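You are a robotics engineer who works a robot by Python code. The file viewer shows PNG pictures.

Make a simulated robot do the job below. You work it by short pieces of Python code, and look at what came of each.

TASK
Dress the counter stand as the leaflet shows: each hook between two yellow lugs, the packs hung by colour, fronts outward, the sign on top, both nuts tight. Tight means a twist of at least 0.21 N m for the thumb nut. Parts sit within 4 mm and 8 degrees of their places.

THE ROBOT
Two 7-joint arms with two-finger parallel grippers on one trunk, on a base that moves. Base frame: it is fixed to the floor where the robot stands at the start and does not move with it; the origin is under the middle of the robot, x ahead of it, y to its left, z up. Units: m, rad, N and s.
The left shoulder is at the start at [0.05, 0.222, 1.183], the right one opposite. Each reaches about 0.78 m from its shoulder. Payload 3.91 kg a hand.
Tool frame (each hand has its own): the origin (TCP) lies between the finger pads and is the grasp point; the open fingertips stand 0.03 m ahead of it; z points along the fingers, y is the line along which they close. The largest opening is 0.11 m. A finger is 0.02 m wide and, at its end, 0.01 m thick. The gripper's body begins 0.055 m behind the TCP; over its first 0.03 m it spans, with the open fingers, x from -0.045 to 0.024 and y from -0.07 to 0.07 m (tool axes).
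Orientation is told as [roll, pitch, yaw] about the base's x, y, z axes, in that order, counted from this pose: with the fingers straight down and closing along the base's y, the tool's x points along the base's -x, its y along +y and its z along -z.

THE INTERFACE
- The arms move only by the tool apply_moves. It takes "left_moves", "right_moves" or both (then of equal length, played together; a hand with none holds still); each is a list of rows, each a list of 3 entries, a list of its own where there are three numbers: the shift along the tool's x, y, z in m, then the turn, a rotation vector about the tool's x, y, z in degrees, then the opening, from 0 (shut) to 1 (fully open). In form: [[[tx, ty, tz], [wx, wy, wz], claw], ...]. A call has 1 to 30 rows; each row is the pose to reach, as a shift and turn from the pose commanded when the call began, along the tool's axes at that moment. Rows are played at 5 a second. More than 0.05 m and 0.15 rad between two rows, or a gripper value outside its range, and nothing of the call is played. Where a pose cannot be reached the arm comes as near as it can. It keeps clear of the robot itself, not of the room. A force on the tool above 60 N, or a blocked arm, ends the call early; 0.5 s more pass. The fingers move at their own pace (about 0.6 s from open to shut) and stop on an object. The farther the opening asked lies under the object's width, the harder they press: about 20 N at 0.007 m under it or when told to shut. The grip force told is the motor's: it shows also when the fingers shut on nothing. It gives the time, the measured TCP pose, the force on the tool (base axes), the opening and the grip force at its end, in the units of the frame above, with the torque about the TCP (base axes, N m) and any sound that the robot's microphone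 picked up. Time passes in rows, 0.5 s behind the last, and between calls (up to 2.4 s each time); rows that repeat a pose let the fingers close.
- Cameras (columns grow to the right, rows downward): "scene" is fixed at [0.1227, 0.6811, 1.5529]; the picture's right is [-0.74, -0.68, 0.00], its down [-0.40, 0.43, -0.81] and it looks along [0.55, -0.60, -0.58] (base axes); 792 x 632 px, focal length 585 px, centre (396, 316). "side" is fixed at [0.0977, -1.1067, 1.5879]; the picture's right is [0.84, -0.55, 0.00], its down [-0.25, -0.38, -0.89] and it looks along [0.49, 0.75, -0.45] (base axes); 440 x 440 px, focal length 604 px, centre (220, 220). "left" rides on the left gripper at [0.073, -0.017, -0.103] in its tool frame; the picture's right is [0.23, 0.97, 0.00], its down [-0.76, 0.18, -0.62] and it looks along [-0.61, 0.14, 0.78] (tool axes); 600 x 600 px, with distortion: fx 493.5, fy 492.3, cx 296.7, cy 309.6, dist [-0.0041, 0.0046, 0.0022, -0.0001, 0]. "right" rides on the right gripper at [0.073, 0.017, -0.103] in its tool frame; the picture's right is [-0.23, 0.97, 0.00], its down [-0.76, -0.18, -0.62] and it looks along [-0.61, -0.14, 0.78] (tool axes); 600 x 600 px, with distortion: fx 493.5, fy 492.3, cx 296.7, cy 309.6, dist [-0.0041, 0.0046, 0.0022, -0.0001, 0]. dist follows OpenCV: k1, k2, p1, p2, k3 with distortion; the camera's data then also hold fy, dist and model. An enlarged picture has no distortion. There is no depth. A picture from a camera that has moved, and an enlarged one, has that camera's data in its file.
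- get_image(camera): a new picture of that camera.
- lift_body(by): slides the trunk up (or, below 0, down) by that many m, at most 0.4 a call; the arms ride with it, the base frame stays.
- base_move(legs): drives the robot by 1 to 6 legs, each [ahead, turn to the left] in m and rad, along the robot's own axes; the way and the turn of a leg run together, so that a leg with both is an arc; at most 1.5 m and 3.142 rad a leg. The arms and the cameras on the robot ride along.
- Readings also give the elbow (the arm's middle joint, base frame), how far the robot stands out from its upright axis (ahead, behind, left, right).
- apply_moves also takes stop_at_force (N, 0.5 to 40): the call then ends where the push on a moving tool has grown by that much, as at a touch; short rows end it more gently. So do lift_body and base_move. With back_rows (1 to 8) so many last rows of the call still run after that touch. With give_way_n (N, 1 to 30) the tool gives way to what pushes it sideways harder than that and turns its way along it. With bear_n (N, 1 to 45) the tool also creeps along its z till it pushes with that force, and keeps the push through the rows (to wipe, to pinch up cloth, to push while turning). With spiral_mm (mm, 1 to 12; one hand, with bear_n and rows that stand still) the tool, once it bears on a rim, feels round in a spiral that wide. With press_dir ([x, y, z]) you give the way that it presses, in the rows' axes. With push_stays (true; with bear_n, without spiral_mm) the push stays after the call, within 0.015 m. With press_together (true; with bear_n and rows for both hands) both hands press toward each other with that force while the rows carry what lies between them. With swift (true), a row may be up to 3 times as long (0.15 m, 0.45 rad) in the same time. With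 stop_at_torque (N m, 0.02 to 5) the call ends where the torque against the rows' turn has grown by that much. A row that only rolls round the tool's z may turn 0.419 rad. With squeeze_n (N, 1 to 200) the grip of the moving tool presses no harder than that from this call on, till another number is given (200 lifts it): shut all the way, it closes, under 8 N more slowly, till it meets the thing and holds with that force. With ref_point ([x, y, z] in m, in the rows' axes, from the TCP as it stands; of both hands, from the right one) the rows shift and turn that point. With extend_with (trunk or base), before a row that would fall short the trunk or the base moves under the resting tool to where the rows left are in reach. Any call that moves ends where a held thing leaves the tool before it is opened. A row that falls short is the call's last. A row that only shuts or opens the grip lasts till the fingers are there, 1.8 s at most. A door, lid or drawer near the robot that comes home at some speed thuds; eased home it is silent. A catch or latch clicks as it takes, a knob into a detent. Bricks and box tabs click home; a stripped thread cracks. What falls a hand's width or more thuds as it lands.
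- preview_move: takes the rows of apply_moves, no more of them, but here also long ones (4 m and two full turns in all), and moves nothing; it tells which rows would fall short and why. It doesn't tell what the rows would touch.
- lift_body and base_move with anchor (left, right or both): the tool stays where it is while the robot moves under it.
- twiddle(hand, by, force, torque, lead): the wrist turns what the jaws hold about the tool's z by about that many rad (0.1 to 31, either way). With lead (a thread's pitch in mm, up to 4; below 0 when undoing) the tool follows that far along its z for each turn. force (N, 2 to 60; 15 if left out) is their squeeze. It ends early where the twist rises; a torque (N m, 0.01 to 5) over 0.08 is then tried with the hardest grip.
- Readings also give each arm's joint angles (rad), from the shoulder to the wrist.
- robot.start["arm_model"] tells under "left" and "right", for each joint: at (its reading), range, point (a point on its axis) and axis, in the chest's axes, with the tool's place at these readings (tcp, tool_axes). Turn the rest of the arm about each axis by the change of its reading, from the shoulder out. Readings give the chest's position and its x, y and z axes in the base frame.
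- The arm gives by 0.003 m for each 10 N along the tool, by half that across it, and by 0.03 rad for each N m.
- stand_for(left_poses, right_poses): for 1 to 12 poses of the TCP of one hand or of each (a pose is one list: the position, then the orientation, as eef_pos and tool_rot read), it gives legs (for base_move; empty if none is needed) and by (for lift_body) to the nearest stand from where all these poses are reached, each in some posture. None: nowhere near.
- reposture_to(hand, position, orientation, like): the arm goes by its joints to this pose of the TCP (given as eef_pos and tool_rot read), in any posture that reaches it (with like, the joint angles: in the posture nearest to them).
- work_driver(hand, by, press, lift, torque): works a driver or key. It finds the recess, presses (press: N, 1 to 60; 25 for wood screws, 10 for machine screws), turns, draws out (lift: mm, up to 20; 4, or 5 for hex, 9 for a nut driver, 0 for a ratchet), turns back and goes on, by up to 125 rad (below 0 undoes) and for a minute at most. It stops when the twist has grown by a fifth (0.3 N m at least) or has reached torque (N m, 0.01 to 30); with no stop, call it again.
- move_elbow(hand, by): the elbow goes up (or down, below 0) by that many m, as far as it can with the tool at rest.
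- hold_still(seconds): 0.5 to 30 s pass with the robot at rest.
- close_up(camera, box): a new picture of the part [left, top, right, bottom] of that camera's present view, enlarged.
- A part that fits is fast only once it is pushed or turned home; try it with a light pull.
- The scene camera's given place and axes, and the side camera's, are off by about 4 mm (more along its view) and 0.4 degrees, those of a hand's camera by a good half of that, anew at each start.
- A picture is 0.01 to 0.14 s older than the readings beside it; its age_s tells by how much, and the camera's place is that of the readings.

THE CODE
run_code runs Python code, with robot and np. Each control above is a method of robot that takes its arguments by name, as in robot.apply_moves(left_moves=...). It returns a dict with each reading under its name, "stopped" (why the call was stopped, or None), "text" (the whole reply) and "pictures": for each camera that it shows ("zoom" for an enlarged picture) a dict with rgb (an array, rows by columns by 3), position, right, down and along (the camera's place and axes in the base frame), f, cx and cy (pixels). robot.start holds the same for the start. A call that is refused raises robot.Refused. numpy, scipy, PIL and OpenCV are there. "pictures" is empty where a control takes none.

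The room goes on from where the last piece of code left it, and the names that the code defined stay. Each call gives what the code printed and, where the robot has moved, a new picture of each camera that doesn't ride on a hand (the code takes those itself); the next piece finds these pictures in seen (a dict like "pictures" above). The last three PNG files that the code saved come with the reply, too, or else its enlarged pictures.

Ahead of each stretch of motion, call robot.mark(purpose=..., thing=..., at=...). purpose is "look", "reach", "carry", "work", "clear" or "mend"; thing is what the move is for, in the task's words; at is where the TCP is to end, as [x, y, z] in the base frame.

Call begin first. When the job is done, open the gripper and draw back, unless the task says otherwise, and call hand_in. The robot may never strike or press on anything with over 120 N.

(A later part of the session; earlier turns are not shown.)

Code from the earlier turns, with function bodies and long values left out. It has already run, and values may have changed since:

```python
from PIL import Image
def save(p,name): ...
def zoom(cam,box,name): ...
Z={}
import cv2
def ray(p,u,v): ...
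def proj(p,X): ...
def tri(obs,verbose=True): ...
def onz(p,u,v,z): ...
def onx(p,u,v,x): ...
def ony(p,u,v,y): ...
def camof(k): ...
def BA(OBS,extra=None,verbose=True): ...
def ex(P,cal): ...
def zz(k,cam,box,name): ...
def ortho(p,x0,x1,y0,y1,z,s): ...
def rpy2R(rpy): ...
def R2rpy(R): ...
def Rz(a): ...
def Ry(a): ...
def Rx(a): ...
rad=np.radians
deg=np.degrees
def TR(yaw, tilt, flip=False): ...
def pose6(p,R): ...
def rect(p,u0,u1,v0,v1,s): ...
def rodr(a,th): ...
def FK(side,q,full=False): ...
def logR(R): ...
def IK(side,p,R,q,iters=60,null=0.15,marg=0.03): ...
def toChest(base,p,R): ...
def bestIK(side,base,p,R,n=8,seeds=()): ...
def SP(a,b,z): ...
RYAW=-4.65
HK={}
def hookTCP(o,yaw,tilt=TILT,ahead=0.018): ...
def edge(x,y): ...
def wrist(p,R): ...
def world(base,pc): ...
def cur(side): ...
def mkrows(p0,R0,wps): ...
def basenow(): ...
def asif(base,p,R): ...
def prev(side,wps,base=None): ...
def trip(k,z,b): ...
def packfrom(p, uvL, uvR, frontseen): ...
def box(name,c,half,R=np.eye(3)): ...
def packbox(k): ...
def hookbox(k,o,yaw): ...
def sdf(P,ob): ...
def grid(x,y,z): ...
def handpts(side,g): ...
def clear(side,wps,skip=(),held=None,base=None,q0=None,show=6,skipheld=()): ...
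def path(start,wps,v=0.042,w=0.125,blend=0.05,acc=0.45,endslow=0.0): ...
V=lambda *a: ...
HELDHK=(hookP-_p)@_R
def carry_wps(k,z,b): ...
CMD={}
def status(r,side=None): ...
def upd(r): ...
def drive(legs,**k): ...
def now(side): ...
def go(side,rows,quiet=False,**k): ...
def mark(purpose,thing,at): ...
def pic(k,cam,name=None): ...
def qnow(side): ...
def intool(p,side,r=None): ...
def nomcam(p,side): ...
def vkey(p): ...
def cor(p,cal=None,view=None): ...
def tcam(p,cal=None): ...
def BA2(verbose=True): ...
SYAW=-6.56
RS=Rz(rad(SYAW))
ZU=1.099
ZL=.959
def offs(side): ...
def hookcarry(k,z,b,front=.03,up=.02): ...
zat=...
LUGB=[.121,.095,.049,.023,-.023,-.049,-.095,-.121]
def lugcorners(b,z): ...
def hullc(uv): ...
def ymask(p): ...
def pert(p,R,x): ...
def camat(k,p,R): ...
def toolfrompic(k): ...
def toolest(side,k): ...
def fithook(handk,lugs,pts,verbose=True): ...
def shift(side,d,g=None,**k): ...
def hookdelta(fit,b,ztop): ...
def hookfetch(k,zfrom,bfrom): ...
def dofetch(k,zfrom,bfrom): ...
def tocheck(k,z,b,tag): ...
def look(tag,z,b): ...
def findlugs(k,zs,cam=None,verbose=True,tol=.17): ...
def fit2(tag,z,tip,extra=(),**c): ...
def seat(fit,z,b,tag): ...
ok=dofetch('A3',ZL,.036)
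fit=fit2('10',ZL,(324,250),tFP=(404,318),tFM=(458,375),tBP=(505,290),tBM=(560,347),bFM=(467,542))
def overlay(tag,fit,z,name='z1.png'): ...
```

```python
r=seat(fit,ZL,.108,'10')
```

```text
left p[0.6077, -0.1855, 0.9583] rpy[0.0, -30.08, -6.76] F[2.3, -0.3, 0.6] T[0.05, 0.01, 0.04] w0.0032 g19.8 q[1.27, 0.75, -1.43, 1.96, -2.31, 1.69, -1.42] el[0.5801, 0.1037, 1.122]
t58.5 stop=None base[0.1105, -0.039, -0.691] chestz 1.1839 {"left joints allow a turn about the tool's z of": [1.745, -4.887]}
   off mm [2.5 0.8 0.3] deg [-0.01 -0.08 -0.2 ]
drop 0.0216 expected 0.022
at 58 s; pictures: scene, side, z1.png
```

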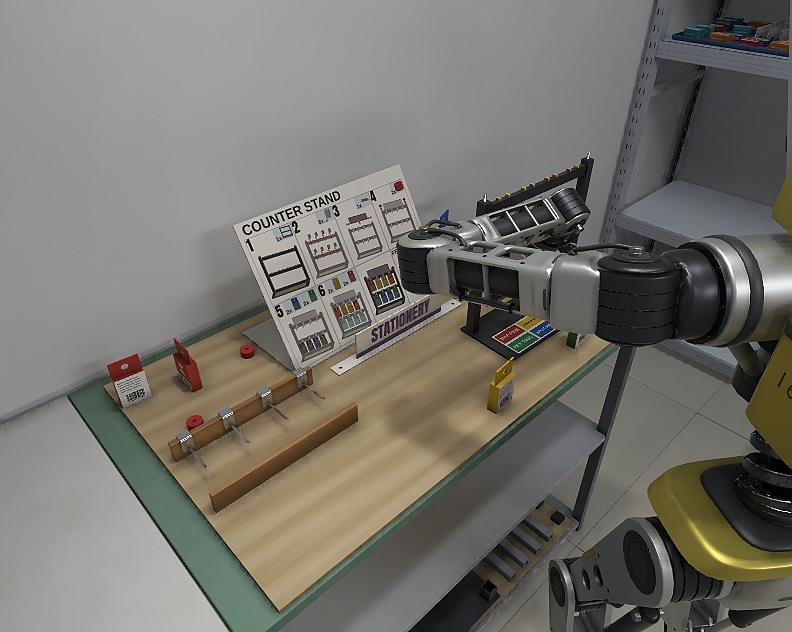

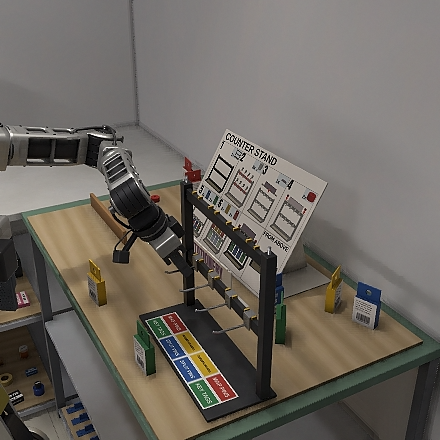

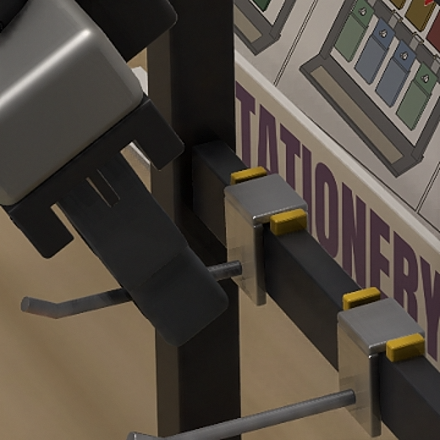

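```python
CMD['left']=(CMD['left'][0]+V(.001,-.0005,0),Rz(rad(-.15))@CMD['left'][1])
def seat(fit,z,b,tag):
    d=hookdelta(fit,b,z+.003)+RS@V(-.00045,0,0); p,R,g=now('left')
    raise_=-d[2]; zup=max(0,.0222-raise_); h=d*[1,1,0]
    top=p+h+V(0,0,zup); lat=RS@((RS.T@h)*[0,1,0])
    rows=[(p+lat+(h-lat)*f+V(0,0,zup),R,0) for f in(.25,.62,.92,1.0)]+[(top+V(0,0,-(raise_+zup)*f),R,0) for f in(.1,.3,.52,.75,.92)]+[(p+d+V(0,0,-.001),R,0)]
    z0=cur('left')[0][2]
    r=go('left',rows,stop_at_force=6); print('drop',round(z0-cur('left')[0][2],4),'expected',round(raise_,4))
    zat('d_%s_'%tag,'side',SP(-.015,b,z),30,'z1.png')
    return r
ok=dofetch('B0',ZL,.108); print(ok)
if ok: tocheck('B0',ZU,-.108,'11')
```

```text
n=19 clear: finger-table 7@18, finger-prS0.959_0.108 7@1, finger-prB0 9@16, finger-hkS0.959_0.108 9@0, finger-hkB0 9@18, finger-rackB 11@18
  ik err 0.0000 margin 0.08@6 [ 1.48  1.26 -1.6   2.43 -2.19  1.61 -1.39] end [ 1.04  1.71 -1.72  1.69 -2.17  0.52 -2.09]
every row is in reach
left p[0.7474, 0.212, 0.8477] rpy[0.17, -29.68, -4.47] F[-0.7, -0.5, -0.5] T[0.01, 0.04, -0.05] w0.0035 g20.1 q[1.03, 1.71, -1.71, 1.69, -2.15, 0.53, -2.1] el[0.465, 0.3461, 1.1897]
t63.4 stop=None base[0.1105, -0.039, -0.691] chestz 1.1836 {"left joints allow a turn about the tool's z of": [0.873, -5.236]}
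   off mm [0.2 1.2 0.8] deg [0.17 0.31 0.27]
True
  n=22 clear: held-barU 9@21, finger-rackB 11@0, finger-table 13@0, held-leaflet 25@0, finger-barU 31@21, held-postR 31@21
  ik err 0.0033 margin 0.03@12 [ 1.53  1.05 -1.14  2.34 -1.85  1.98 -1.43] end [ 1.87 -0.03 -1.72  1.02 -1.76  1.61 -1.56]
every row is in reach
left p[0.5632, -0.4013, 1.121] rpy[0.06, -30.19, -6.36] F[-0.7, -0.3, 0.2] T[-0.03, -0.01, -0.02] w0.0035 g19.6 q[1.86, -0.03, -1.69, 1.0, -1.79, 1.64, -1.57] el[0.4923, -0.1047, 1.2649]
t68.3 stop=None base[0.1105, -0.039, -0.691] chestz 1.1829 {"left joints allow a turn about the tool's z of": [1.396, -4.712]}
   off mm [ 0.  -1.5  0.2] deg [ 0.03 -0.2   0.23]
at 68 s; pictures: scene, side, left.png, z1.png, z2.png
```

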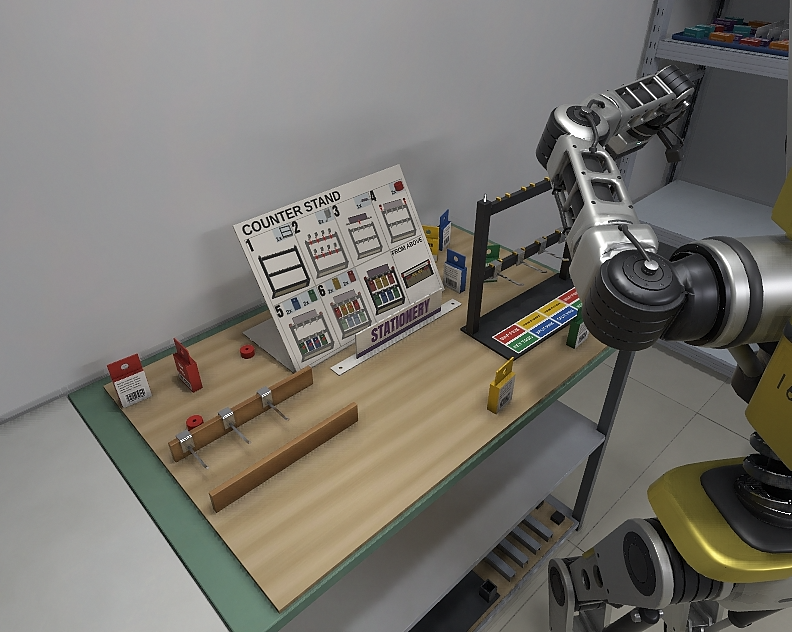

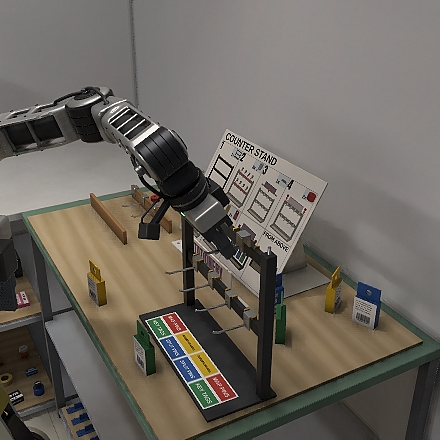

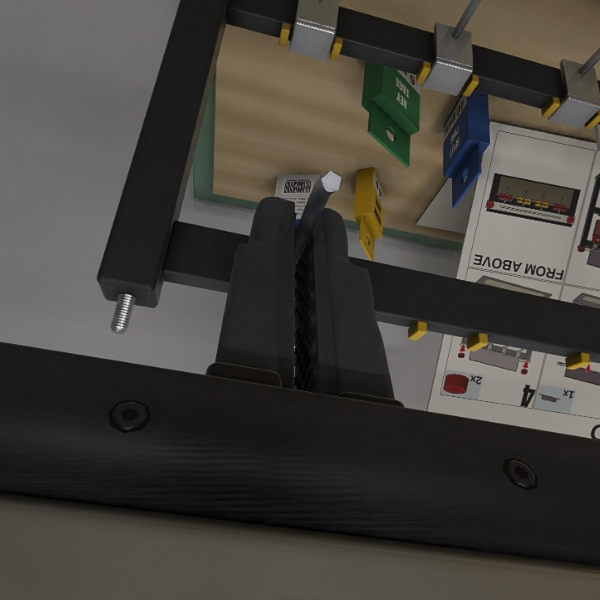

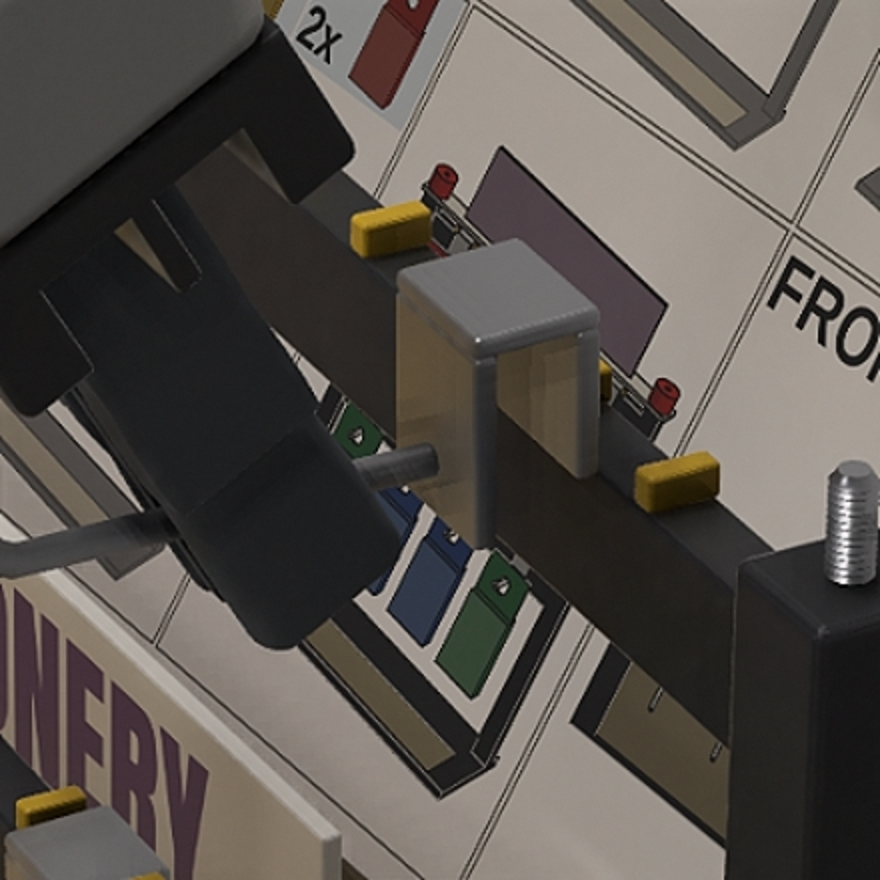

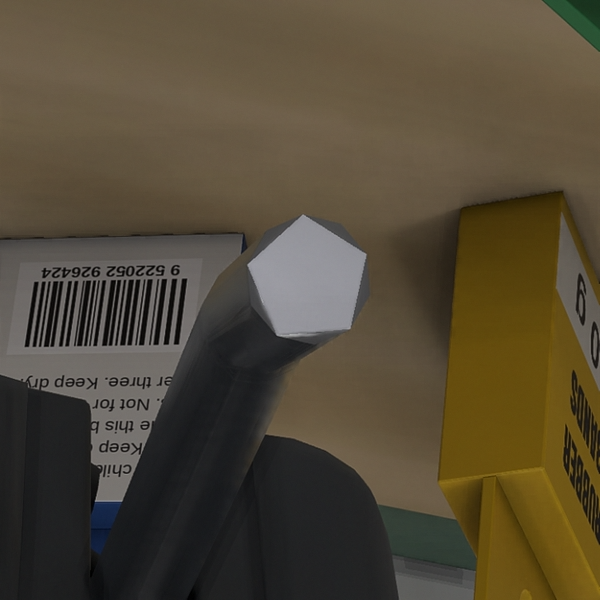

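```python
fit=fit2('11',ZU,(309,279),tFP=(397,272),tFM=(476,342),tBP=(519,238),tBM=(598,307),bFM=(477,547))
print(hookdelta(fit,-.108,ZU+.003)); overlay('11',fit,ZU)
zz('l_11p','left',[320,50,530,270],'z2.png'); print('stud',proj(camat('l_11y',fit[0],fit[1]),SP(0,-.16,1.1229)))
```

```text
[('l_11z', 0.023), ('l_11z', -0.023), ('l_11z', -0.049), ('d_11', -0.049), ('d_11', -0.121)]
res [ 0.2 -0.2 -0.1 -0.  -0.2  0.1 -0.   0.  -0.  -0.   0.   0.1 -0.2 -1.1  0.  -0.5 -0.5 -0.2  0.3  0.3  0.4  2.7]
tool d [-0.3 -0.5  0.1] [ 0.05 -0.   -0.02] hook in grip [-0.1 -0.  -0.2] [ 0.4 -1.   0. ]
saddle mid (a,b,z) [ -18.1 -108.9 1113.8] +- [0.33 0.42 0.38] hook rot vs stand [ 0.5 -1.2  0.3]
[ 0.0181 -0.0012 -0.0238]
stud [294.9036 363.7714]
at 68 s; pictures: z1.png, z2.png
```

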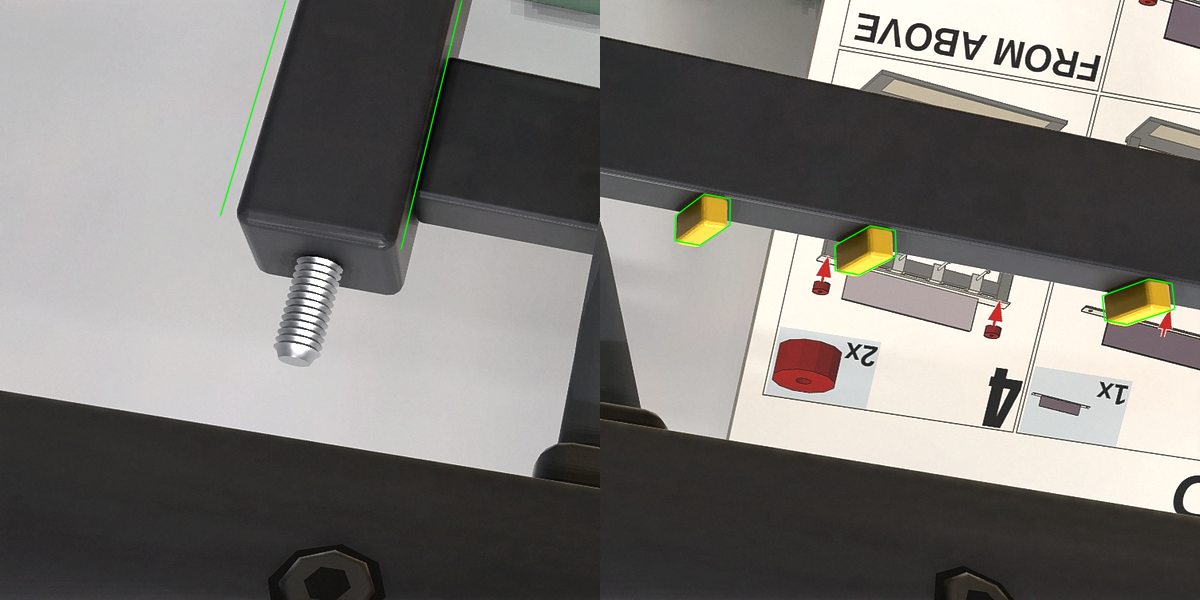

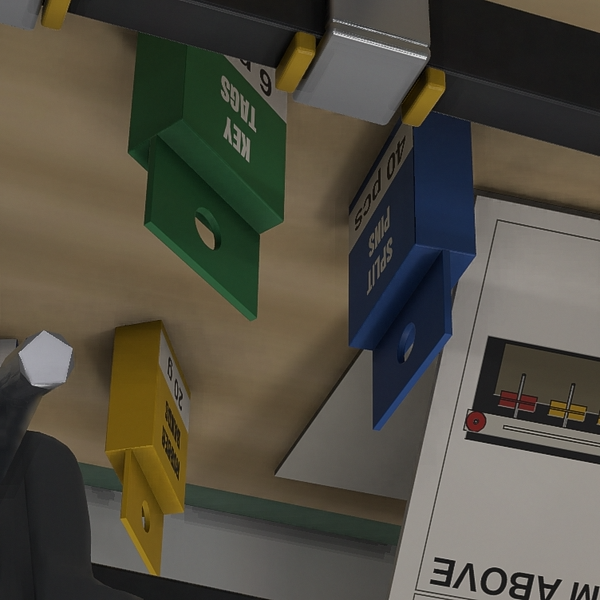

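```python
r=seat(fit,ZU,-.108,'11')
```

```text
left p[0.5813, -0.4017, 1.0968] rpy[-0.11, -30.48, -6.36] F[2.1, -0.2, 3.9] T[-0.01, -0.11, -0.04] w0.0035 g20.8 q[1.81, -0.02, -1.71, 0.98, -1.82, 1.58, -1.58] el[0.4949, -0.1023, 1.25]
t70.6 stop=None base[0.1105, -0.039, -0.691] chestz 1.183 {"left joints allow a turn about the tool's z of": [1.396, -4.712]}
   off mm [ 0.5 -0.8  0.9] deg [-0.15 -0.47  0.14]
drop 0.0242 expected 0.0238
at 71 s; pictures: scene, side, z1.png
```

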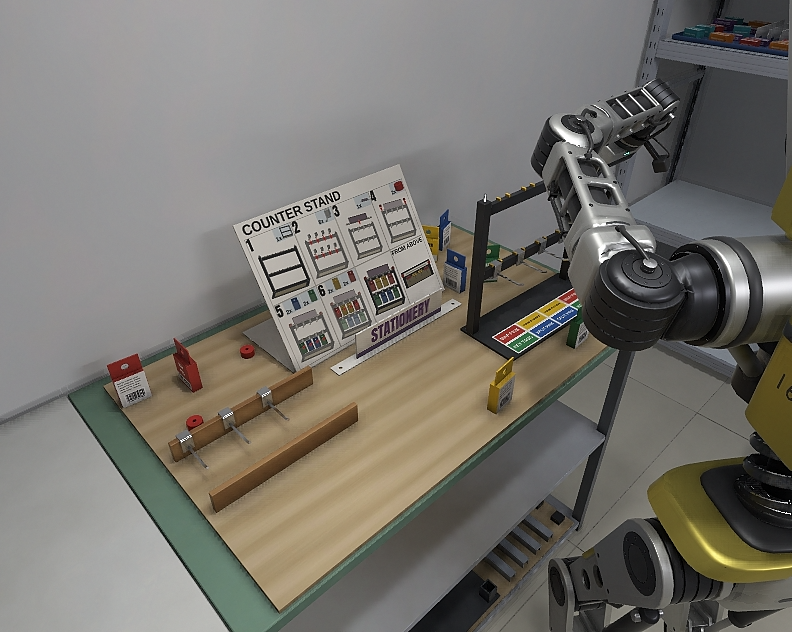

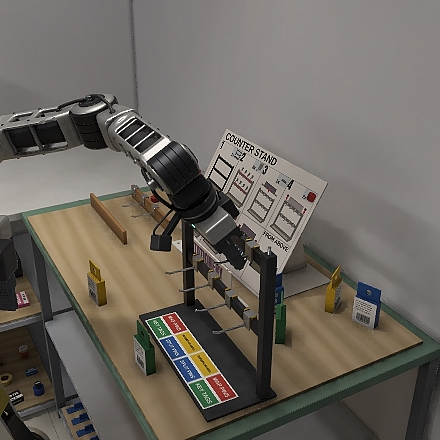

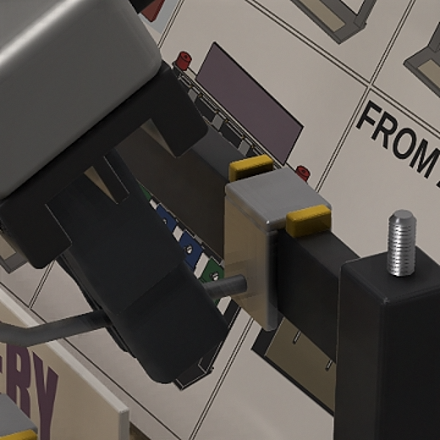

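```python
ok=dofetch('B1',ZU,-.108); print(ok)
if ok: tocheck('B1',ZU,-.036,'12')
```

```text
n=27 clear: finger-table 7@26, finger-prS1.099_-0.108 7@1, finger-prB1 9@25, finger-hkB1 9@26, finger-hkS1.099_-0.108 10@0, finger-rackB 11@26
  ik err 0.0000 margin 0.11@13 [ 2.09  1.48 -1.85  2.4  -1.89  1.66 -1.68] end [ 1.29  1.79 -1.97  1.53 -1.82  0.42 -2.55]
every row is in reach
left p[0.7511, 0.2878, 0.8456] rpy[0.0, -29.85, -4.41] F[-0.4, 1.1, -0.2] T[-0.02, 0.0, 0.01] w0.0030 g20.2 q[1.66, 1.85, -2.22, 1.53, -1.87, 0.52, -2.62] el[0.4228, 0.3654, 1.1654]
t77.7 stop=None base[0.1105, -0.039, -0.691] chestz 1.1827 {"left joints allow a turn about the tool's z of": [0.349, -6.283]}
   off mm [-2.   2.1 -1.3] deg [0.01 0.15 0.24]
True
  n=22 clear: held-barU 9@21, finger-rackB 11@0, finger-table 13@0, finger-barU 31@21, held-postL 34@15, cam-rackA 40@0
  ik err 0.0000 margin 0.07@14 [ 1.67  1.01 -1.29  2.3  -1.81  1.94 -1.39] end [ 1.91  0.25 -1.7   1.42 -1.76  1.66 -1.44]
every row is in reach
left p[0.5723, -0.3289, 1.1203] rpy[0.11, -30.08, -6.3] F[0.0, -0.1, 0.1] T[-0.02, 0.04, 0.01] w0.0030 g19.8 q[1.86, 0.25, -1.63, 1.42, -1.82, 1.71, -1.44] el[0.5406, -0.0369, 1.2636]
t82.5 stop=None base[0.1105, -0.039, -0.691] chestz 1.1814 {"left joints allow a turn about the tool's z of": [1.571, -4.538]}
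   off mm [ 0.9 -0.6 -0.5] deg [ 0.09 -0.09  0.31]
at 83 s; pictures: scene, side, left.png, z1.png, z2.png
```

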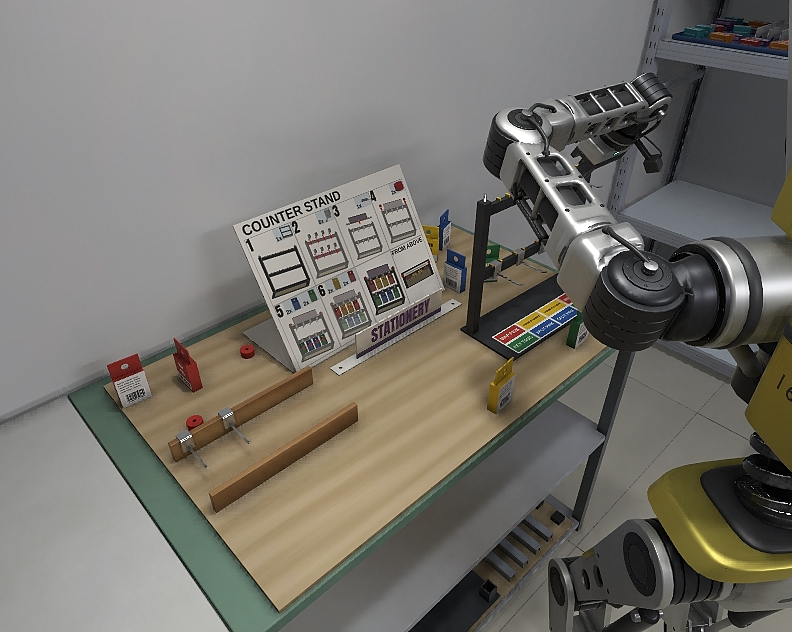

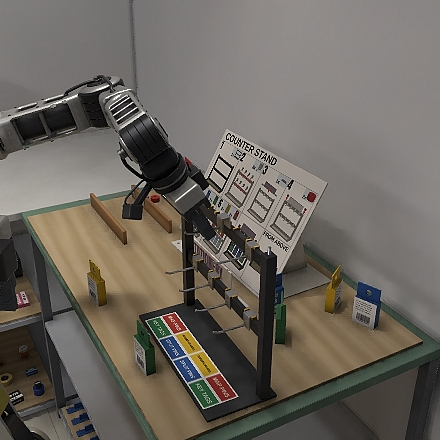

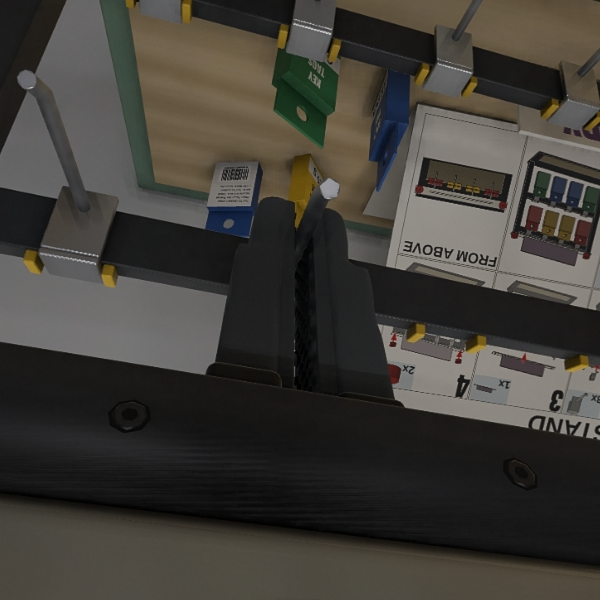

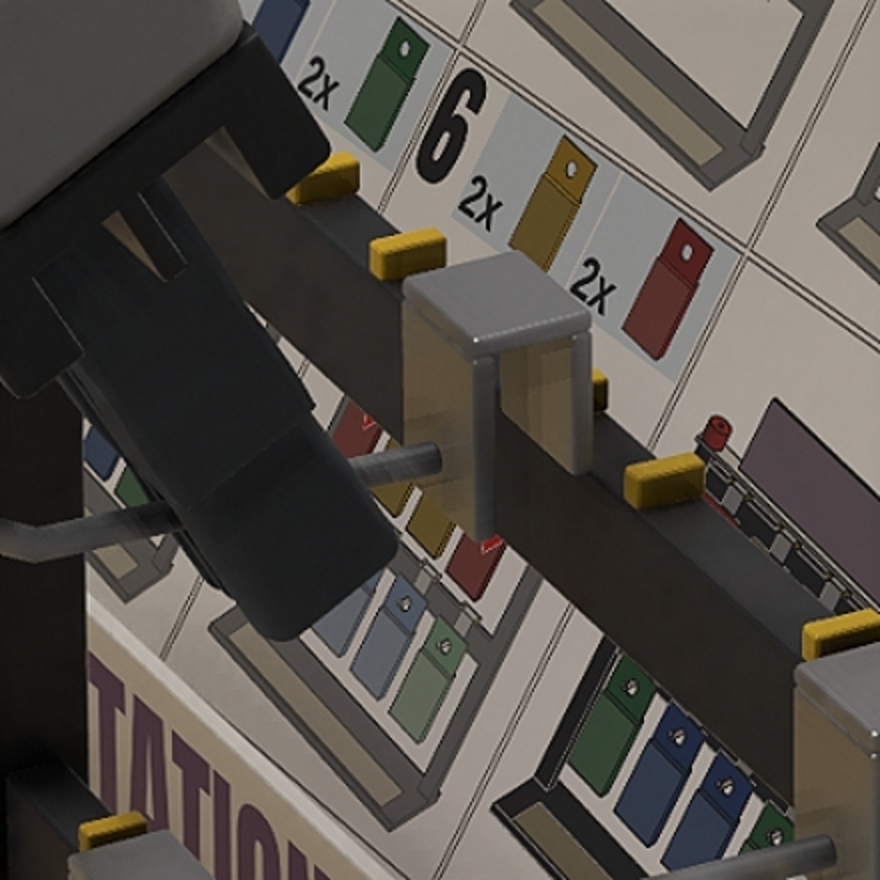

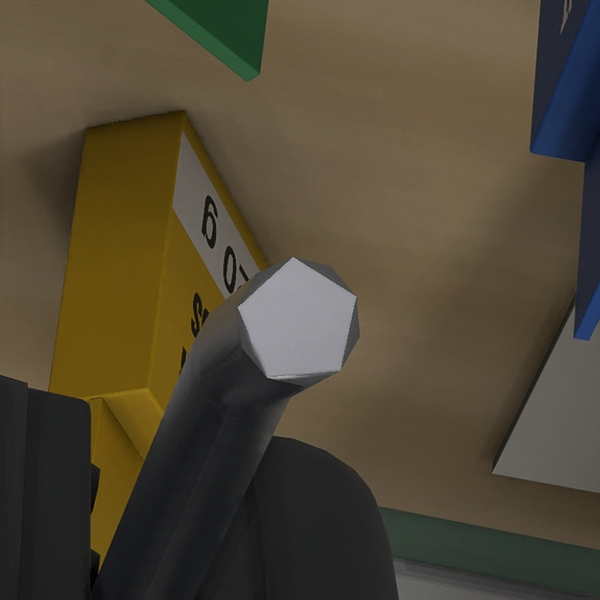

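```python
fit=fit2('12',ZU,(299,322),tFP=(403,278),tFM=(475,342),tBP=(516,250),tBM=(590,312),bFM=(477,540))
d=RS.T@hookdelta(fit,-.036,ZU+.003); print(d)
ang=deg(logR(RS.T@fit[3]))
if abs(d[1])<.003 and np.abs(ang).max()<2.5: r=seat(fit,ZU,-.036,'12')
```

```text
[('l_12z', 0.095), ('l_12z', 0.049), ('l_12z', 0.023), ('l_12y', -0.095), ('l_12y', -0.121), ('d_12', 0.023), ('d_12', -0.049)]
res [ 0.2 -0.1  0.2  0.1 -0.8 -0.1  0.3  0.5 -0.1 -0.5  0.2 -0.  -0.3  0.1 -0.  -0.  -0.4 -0.4 -0.5 -0.7  0.8 -0.2  0.3 -0.  -0.1  2.1]
tool d [ 0.1 -0.2  0.5] [-0.03  0.01 -0.01] hook in grip [0.3 0.  0.9] [ 0.3 -0.5  0.2]
saddle mid (a,b,z) [ -17.   -35.8 1113.3] +- [0.29 0.34 0.34] hook rot vs stand [ 0.4 -0.5  0.6]
[ 0.017  -0.0002 -0.0233]
left p[0.589, -0.3315, 1.097] rpy[0.11, -30.14, -6.3] F[1.4, -0.7, 0.3] T[0.02, -0.04, -0.01] w0.0030 g20.0 q[1.82, 0.26, -1.66, 1.4, -1.85, 1.66, -1.46] el[0.5443, -0.0349, 1.2506]
t84.9 stop=None base[0.1105, -0.039, -0.691] chestz 1.1814 {"left joints allow a turn about the tool's z of": [1.571, -4.712]}
   off mm [ 1.2 -1.2  0.5] deg [ 0.08 -0.15  0.31]
drop 0.0233 expected 0.0233
at 85 s; pictures: scene, side, z1.png
```

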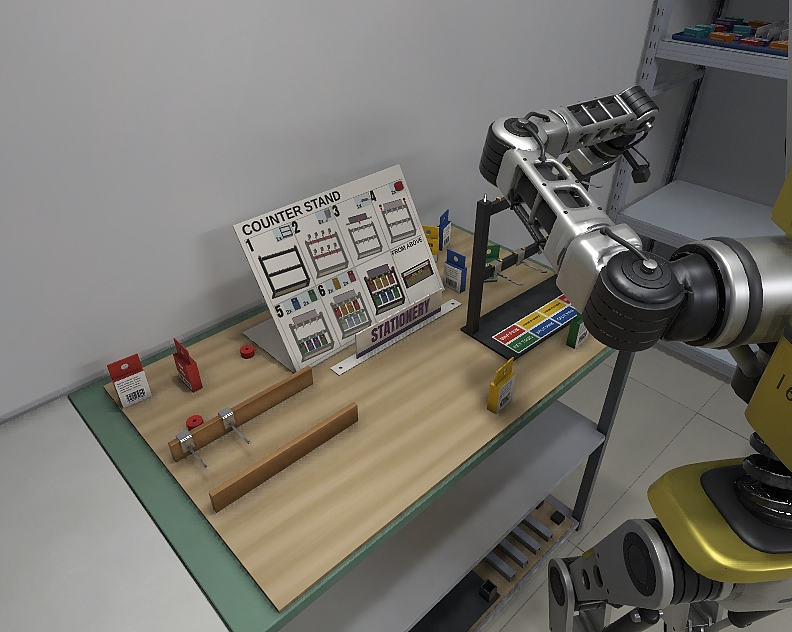

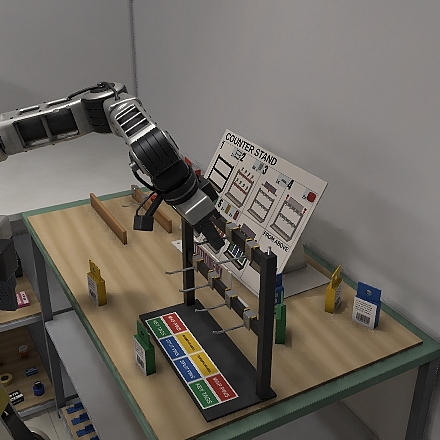

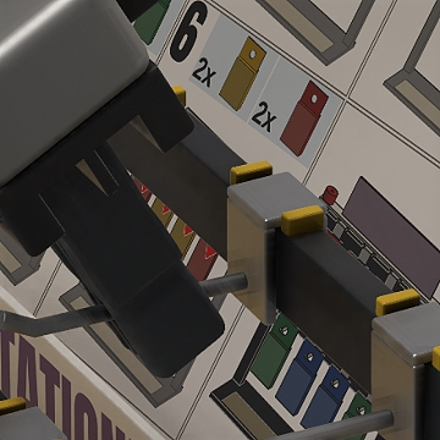

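```python
CMD['left']=(CMD['left'][0],Rz(rad(.2))@CMD['left'][1])
ok=dofetch('B2',ZU,-.036); print(ok)
if ok: tocheck('B2',ZU,.036,'13')
```

```text
n=26 clear: finger-table 7@25, finger-prS1.099_-0.036 8@1, finger-prB2 9@23, finger-hkB2 9@25, finger-hkS1.099_-0.036 11@0, finger-rackB 11@25
  ik err 0.0439 margin 0.03@21 [ 1.54  2.05 -1.92  1.52 -1.59  0.67 -2.97] end [ 1.77  1.9  -2.28  1.3  -1.51  0.53 -2.97]
left hand would fall short: row 22, 23, 24, 25, 26 (row 22: joint 7 at its end (1 is at the shoulder); short by 0.009 m and 0.0 rad; another posture of the arm reaches the last pose; with extend_with the robot looks for a place from which the rows are in reach)
False
at 85 s; pictures: scene, side
```

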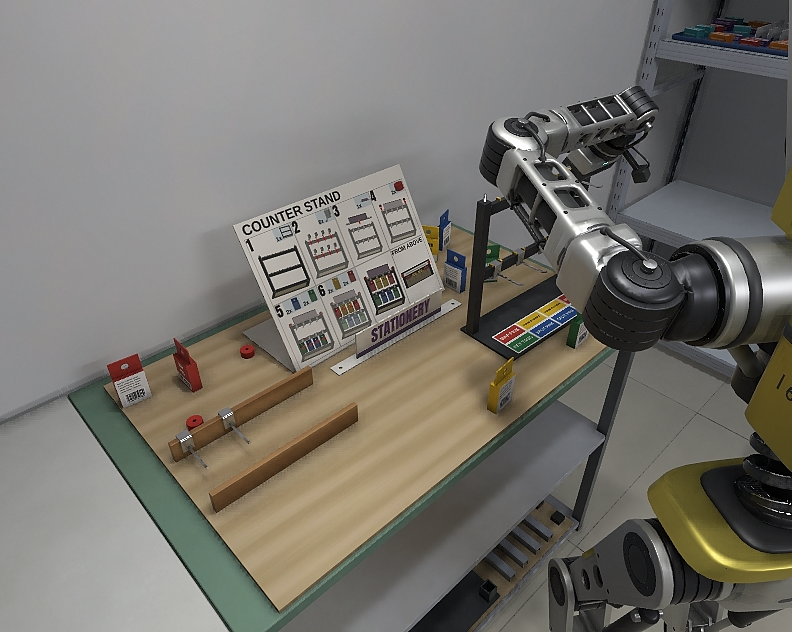

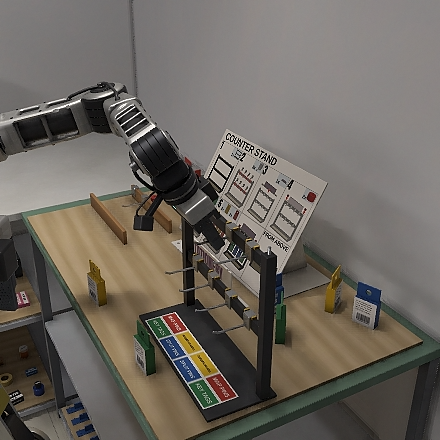

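```python
def fetchrows(k,mid,z2=None,extra=None):
    p,R,g=now('left'); q,Q=hookTCP(HK[k],RYAW); up=p-R[:,2]*.045
    r1=[(p,R,.18)]+path((p,R,.18),[(up,R,.18)],v=.025,acc=9)[:1]
    w=[(up,R,.18,.02),(V(.562,-.08,z2 or up[2]),R,.2,.06),(mid,Q,.2,.1)]+([(extra,Q,.2,.08)] if extra is not None else [])+[(q-Q[:,2]*.06+V(0,0,.02),Q,.2,.04),(q-Q[:,2]*.02,Q,.2,.01),(q,Q,.2)]
    return r1,path(r1[-1],w,endslow=.6)+[(q,Q,0)]
for k in ['B2','B3']:
  for mid,z2,extra in [(V(.66,.09,.95),None,None),(V(.66,.09,.93),1.08,None),(V(.64,.07,.94),1.05,None),(V(.66,.09,.95),None,V(.68,.3,.915)),(V(.65,.09,.94),1.08,V(.66,.3,.915))]:
    r1,rows=fetchrows(k,mid,z2,extra); print(k,mid,z2,extra,len(rows),prev('left',(r1+rows)[-30:])['text'][:110])
```

```text
B2 [0.66 0.09 0.95] None None 26 left hand would fall short: row 23, 24, 25, 26, 27, 28 (row 23: joint 7 at its end (1 is at the shoulder); sho
B2 [0.66 0.09 0.93] 1.08 None 25 left hand would fall short: row 22, 23, 24, 25, 26, 27 (row 22: joint 7 at its end (1 is at the shoulder); sho
B2 [0.64 0.07 0.94] 1.05 None 25 left hand would fall short: row 22, 23, 24, 25, 26, 27 (row 22: joint 7 at its end (1 is at the shoulder); sho
B2 [0.66 0.09 0.95] None [0.68  0.3   0.915] 26 left hand would fall short: row 23, 24, 25, 26, 27, 28 (row 23: joint 7 at its end (1 is at the shoulder); sho
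B2 [0.65 0.09 0.94] 1.08 [0.66  0.3   0.915] 26 left hand would fall short: row 23, 24, 25, 26, 27, 28 (row 23: joint 7 at its end (1 is at the shoulder); sho
B3 [0.66 0.09 0.95] None None 28 left hand would fall short: row 23, 24, 25, 26, 27, 28, 29, 30 (row 23: joint 7 at its end (1 is at the should
B3 [0.66 0.09 0.93] 1.08 None 27 left hand would fall short: row 22, 23, 24, 25, 26, 27, 28, 29 (row 22: joint 7 at its end (1 is at the should
B3 [0.64 0.07 0.94] 1.05 None 27 left hand would fall short: row 22, 23, 24, 25, 26, 27, 28, 29 (row 22: joint 7 at its end (1 is at the should
B3 [0.66 0.09 0.95] None [0.68  0.3   0.915] 28 left hand would fall short: row 23, 24, 25, 26, 27, 28, 29, 30 (row 23: joint 7 at its end (1 is at the should
B3 [0.65 0.09 0.94] 1.08 [0.66  0.3   0.915] 27 left hand would fall short: row 22, 23, 24, 25, 26, 27, 28, 29 (row 22: joint 7 at its end (1 is at the should
at 85 s; pictures: scene, side
```

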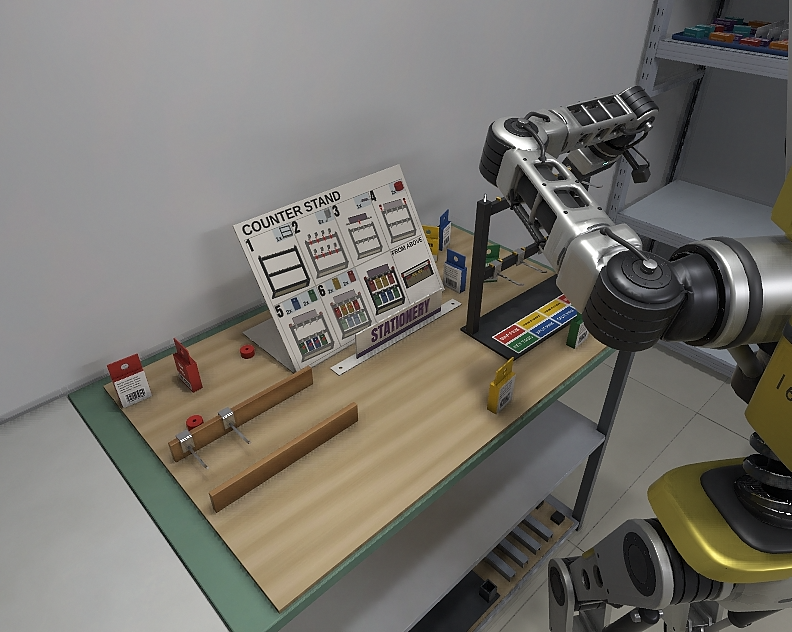

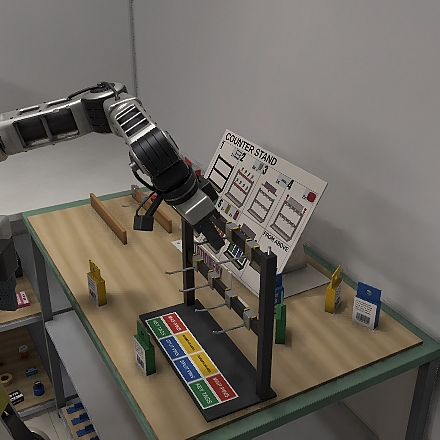

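```python
def fetchrows(k,mid,tm,ym,extra,te,ye):
    p,R,g=now('left'); q,Q=hookTCP(HK[k],RYAW); up=p-R[:,2]*.045
    r1=[(p,R,.18)]+path((p,R,.18),[(up,R,.18)],v=.025,acc=9)[:1]
    w=[(up,R,.18,.02),(V(.562,-.08,up[2]),R,.2,.06),(mid,TR(ym,tm),.2,.1),(extra,TR(ye,te),.2,.08),(q-Q[:,2]*.05+V(0,0,.01),Q,.2,.04),(q-Q[:,2]*.02,Q,.2,.01),(q,Q,.2)]
    return r1,path(r1[-1],w,endslow=.6)+[(q,Q,0)]
for k in ['B2','B3']:
  for mid,tm,ym,extra,te,ye in [(V(.68,.09,1.0),35,-5,V(.72,.28,.93),45,-5),(V(.68,.09,1.0),35,-5,V(.72,.28,.93),55,-5),(V(.68,.09,1.0),45,-5,V(.72,.28,.93),45,-15),(V(.68,.09,.97),45,-10,V(.72,.26,.93),55,-15),(V(.68,.09,.97),40,0,V(.72,.26,.93),40,10),(V(.68,.09,.97),50,0,V(.74,.28,.93),62,0)]:
    r1,rows=fetchrows(k,mid,tm,ym,extra,te,ye); print(k,tm,ym,te,ye,len(rows),prev('left',(r1+rows)[-30:])['text'][:130])
```

```text
B2 35 -5 45 -5 25 left hand would fall short: row 23, 24, 25, 26, 27 (row 23: joint 7 at its end (1 is at the shoulder); short by 0.019 m and 0.017 
B2 35 -5 55 -5 26 left hand would fall short: row 24, 25, 26, 27, 28 (row 24: joint 7 at its end (1 is at the shoulder); short by 0.023 m and 0.035 
B2 45 -5 45 -15 26 every row is in reach
B2 45 -10 55 -15 26 every row is in reach
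B2 40 0 40 10 26 left hand would fall short: row 24, 25, 26, 27, 28 (row 24: joint 7 at its end (1 is at the shoulder); short by 0.015 m and 0.017 
B2 50 0 62 0 27 left hand would fall short: row 25, 26, 27, 28, 29 (row 25: joint 7 at its end (1 is at the shoulder); short by 0.017 m and 0.035 
B3 35 -5 45 -5 27 left hand would fall short: row 23, 24, 25, 26, 27, 28, 29 (row 23: joint 7 at its end (1 is at the shoulder); short by 0.034 m an
B3 35 -5 55 -5 27 every row is in reach
B3 45 -5 45 -15 27 left hand would fall short: row 22, 23, 24, 25, 26, 27, 28, 29 (row 22: joint 7 at its end (1 is at the shoulder); short by 0.037 
B3 45 -10 55 -15 27 every row is in reach
B3 40 0 40 10 27 left hand would fall short: row 23, 24, 25, 26, 27, 28, 29 (row 23: joint 7 at its end (1 is at the shoulder); short by 0.007 m an
B3 50 0 62 0 28 left hand would fall short: row 24, 25, 26, 27, 28, 29, 30 (row 24: joint 7 at its end (1 is at the shoulder); short by 0.022 m an
at 85 s; pictures: scene, side
```

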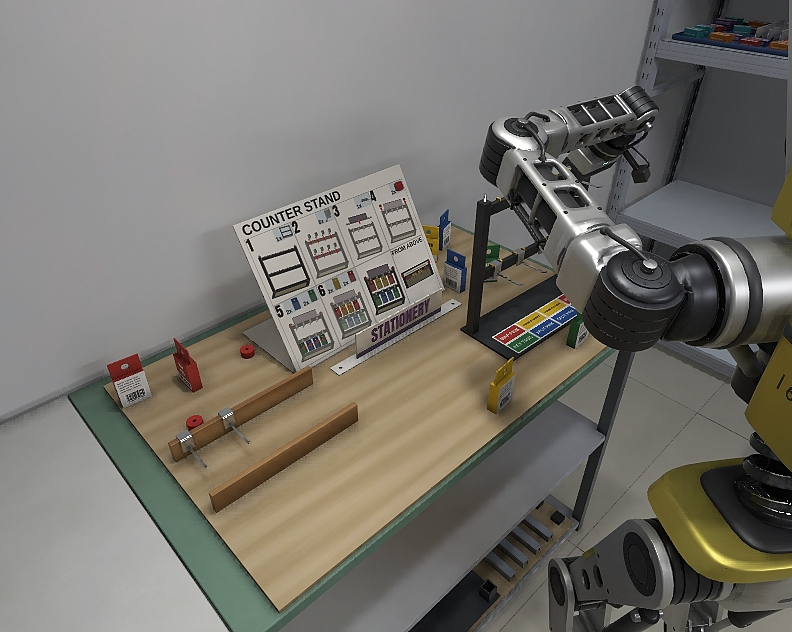

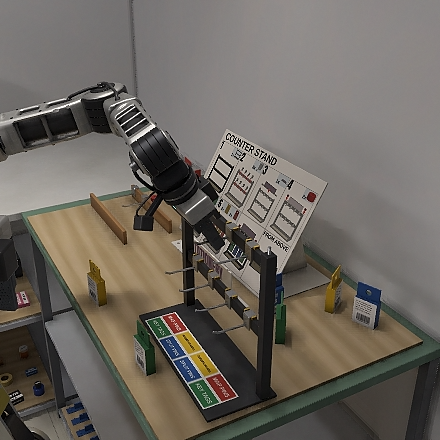

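```python
def fetch2(k,zfrom,bfrom,znext,bnext,opt=(V(.68,.09,.97),45,-10,V(.72,.26,.93),55,-15)):
    mid,tm,ym,extra,te,ye=opt
    p,R,g=now('left'); q,Q=hookTCP(HK[k],RYAW); up=p-R[:,2]*.045
    hookbox('S%.3f_%.3f'%(zfrom,bfrom),SP(-.0082,bfrom,zfrom+.003),SYAW)
    r1=[(p,R,.18)]+path((p,R,.18),[(up,R,.18)],v=.025,acc=9)[:1]
    pre=(q-Q[:,2]*.04+V(0,0,.005),Q,.2)
    rows=path(r1[-1],[(up,R,.18,.02),(V(.562,-.08,up[2]),R,.2,.06),(mid,TR(ym,tm),.2,.1),(extra,TR(ye,te),.2,.08),pre])
    fin=path(pre,[(q,Q,.2)],v=.022)
    clear('left',r1+rows+fin)
    q2,Q2=hookTCP(SP(-.0265,bnext,znext+.0265),SYAW)
    back=[(q+[0,0,.07],Q,0),(V(.66,.09,1.03),Q,0),(V(.562,-.08,q2[2]),Q2,0),(q2,Q2,0)]
    t=prev('left',(r1+rows+fin)[-30:])['text']; print(t); t2=prev('left',rows+fin[-1:]+back)['text']; print(t2)
    if 'every row' not in t: return False
    mark('clear','hook',r1[-1][0]); go('left',r1[:1],quiet=True)
    mark('reach','hook',q); r=go('left',r1[1:]+rows)
    t=prev('left',fin)['text']; print(t)
    if r['stopped'] or 'every row' not in t or np.linalg.norm(offs('left')[0])>.004: return False
    r=go('left',fin+[(q,Q,0)])
    return not r['stopped'] and abs(r['left_gripper_width']-.0032)<.001
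ok=fetch2('B2',ZU,-.036,ZU,.036); print(ok)
if ok: tocheck('B2',ZU,.036,'13')
```

```text
n=29 clear: finger-table 7@28, finger-prS1.099_-0.036 8@1, finger-prB2 9@26, finger-hkB2 9@28, finger-hkS1.099_-0.036 11@0, finger-rackB 11@28
every row is in reach
left hand would fall short: row 27 (row 27: joint 1, 2 at its end (1 is at the shoulder); short by 0.032 m and 0.0 rad; another posture of the arm reaches the last pose; with extend_with the robot looks for a place from which the rows are in reach)
left p[0.74, 0.3605, 0.8863] rpy[0.11, -30.31, -4.87] F[0.1, 0.7, -1.0] T[0.02, -0.02, -0.01] w0.0211 g0.1 q[-0.33, 2.01, -1.09, 1.45, -2.11, -0.29, -1.74] el[0.5002, 0.2839, 1.2855]
t91.3 stop=None base[0.1105, -0.039, -0.691] chestz 1.184 {"left joints allow a turn about the tool's z of": [1.745, -4.887]}
   off mm [ 1.2 -1.5 -0.2] deg [ 0.07 -0.32 -0.16]
every row is in reach
left p[0.759, 0.3599, 0.8492] rpy[-0.34, -30.08, -4.53] F[-0.1, -0.9, 0.9] T[0.05, 0.01, 0.04] w0.0032 g20.0 q[-0.55, 1.89, -0.86, 1.29, -2.23, -0.28, -1.62] el[0.5153, 0.289, 1.2434]
t93.1 stop=None base[0.1105, -0.039, -0.691] chestz 1.184 {"left joints allow a turn about the tool's z of": [1.745, -4.887]}
   off mm [ 0.3 -0.4  2.3] deg [-0.3  -0.06 -0.05]
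True
  n=22 clear: held-barU 9@21, finger-rackB 11@0, finger-table 13@0, finger-barU 31@21, held-postL 31@17, held-studL 39@17
  ik err 0.0625 margin 0.03@17 [-0.53  2.54  0.76  2.17 -1.45  1.23 -1.28] end [-1.12  2.54  1.34  1.74 -1.69  1.6  -1.35]
left hand would fall short: row 21, 22 (row 21: joint 1, 2 at its end (1 is at the shoulder); short by 0.029 m and 0.0 rad; another posture of the arm reaches the last pose; with extend_with the robot looks for a place from which the rows are in reach)
at 93 s; pictures: scene, side
```

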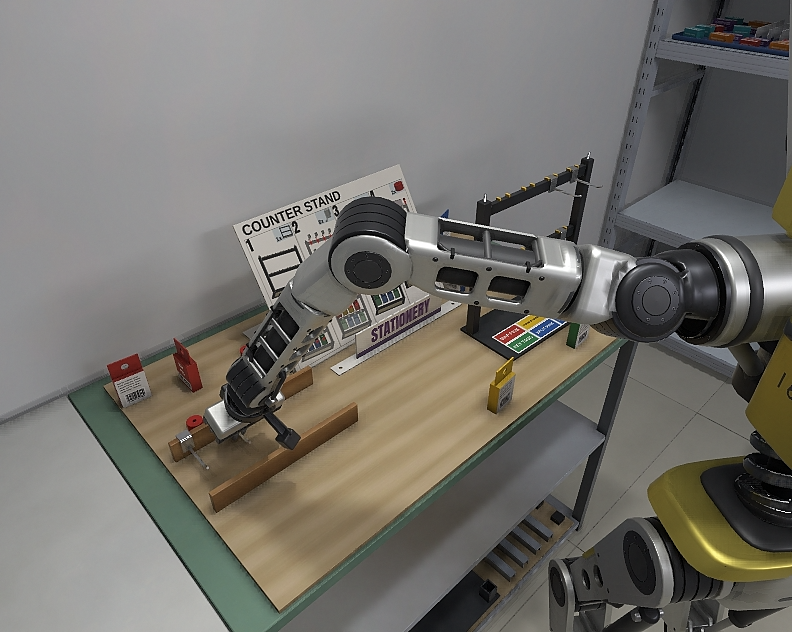

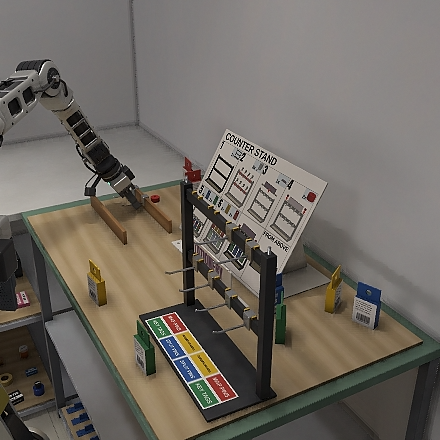

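```python
def carryrows(z,b,vias,front=.018,up=.0235):
    p,R,g=now('left'); q,Q=hookTCP(SP(-.0085-front,b,z+.003+up),SYAW)
    w=[(p+[0,0,.06],R,0,.025)]+[(v[0],TR(v[1],v[2]),0,.08) for v in vias]+[(V(.562,-.08,q[2]-.02),Q,0,.06)]
    if b<.1: w.append((hookTCP(SP(-.0085-.045,b+.04,z+.003+up),SYAW)[0],Q,0,.03))
    else: w.append((hookTCP(SP(-.0085-.05,b+.02,z+.003+up),SYAW)[0],Q,0,.03))
    rows=path(now('left'),[(p+[0,0,.012],R,0)],v=.01,acc=9)
    return rows[:1]+path(rows[0],w+[(q,Q,0)])
opts=[[(V(.68,.09,.93),-5,30)],
      [(V(.72,.25,.905),-5,30),(V(.66,.09,.93),-5,30)],
      [(V(.72,.25,.91),-5,45),(V(.68,.09,.95),-5,45)],
      [(V(.72,.26,.93),-15,55),(V(.68,.09,.97),-10,45)],
      [(V(.68,.33,.91),-5,30),(V(.63,.2,.91),-5,30),(V(.64,.07,.95),-5,30)],
      [(V(.72,.25,.91),-5,15),(V(.66,.09,.94),-5,20)],
      [(V(.72,.25,.91),15,35),(V(.66,.09,.94),5,30)]]
for i,v in enumerate(opts):
    rows=carryrows(ZU,.036,v); print(i,len(rows),prev('left',rows)['text'][:130]); clear('left',rows,held=HELDHK,base=basenow(),q0=qnow('left'),skipheld=['rackB'],skip=['hkB2','prB2'],show=4)
```

```text
0 22 every row is in reach
  n=22 clear: held-barU 9@21, finger-rackB 11@0, finger-table 13@0, held-table 18@0
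  ik err 0.0083 margin 0.03@14 [ 0.9   1.15 -0.65  2.41 -2.1   1.98 -1.64] end [ 1.85  0.49 -1.59  1.73 -1.82  1.76 -1.39]
1 22 every row is in reach
  n=22 clear: held-barU 9@21, finger-rackB 11@0, finger-table 13@0, held-table 18@0
  ik err 0.0080 margin 0.03@14 [ 0.92  1.16 -0.67  2.42 -2.09  1.98 -1.62] end [ 1.85  0.49 -1.59  1.73 -1.82  1.76 -1.39]
2 22 every row is in reach
  n=22 clear: held-barU 9@21, finger-rackB 11@0, finger-table 13@0, held-table 18@0
  ik err 0.0000 margin 0.05@13 [ 1.46  1.43 -1.41  2.46 -2.17  1.64 -1.56] end [ 1.9   0.49 -1.65  1.73 -1.78  1.71 -1.38]
3 22 every row is in reach
  n=22 clear: held-barU 9@21, finger-rackB 11@0, finger-table 13@0, held-table 18@0
  ik err 0.0000 margin 0.04@13 [ 1.75  1.49 -1.7   2.47 -2.17  1.56 -1.62] end [ 1.97  0.48 -1.74  1.73 -1.73  1.65 -1.37]
4 22 every row is in reach
  n=22 clear: held-barU 9@21, finger-rackB 11@0, finger-table 13@0, held-table 18@0
  ik err 0.0001 margin 0.03@16 [ 1.53  0.99 -1.2   2.32 -1.89  1.98 -1.39] end [ 1.85  0.49 -1.59  1.73 -1.83  1.76 -1.39]
5 22 left hand would fall short: row 21, 22 (row 21: joint 1, 2 at its end (1 is at the shoulder); short by 0.029 m and 0.0 rad; anothe
  n=22 clear: held-barU 9@21, finger-rackB 11@0, finger-table 13@0, held-table 18@0
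  ik err 0.0625 margin 0.03@8 [-0.55  2.54 -0.64  2.04 -2.04  0.   -1.36] end [-1.12  2.54  1.34  1.74 -1.69  1.6  -1.35]
6 22 every row is in reach
  n=22 clear: held-barU 9@21, finger-rackB 11@0, finger-table 13@0, held-table 18@0
  ik err 0.0072 margin 0.03@14 [ 1.01  1.17 -0.76  2.42 -2.06  1.98 -1.55] end [ 1.85  0.49 -1.59  1.73 -1.82  1.76 -1.39]
at 93 s; pictures: scene, side
```

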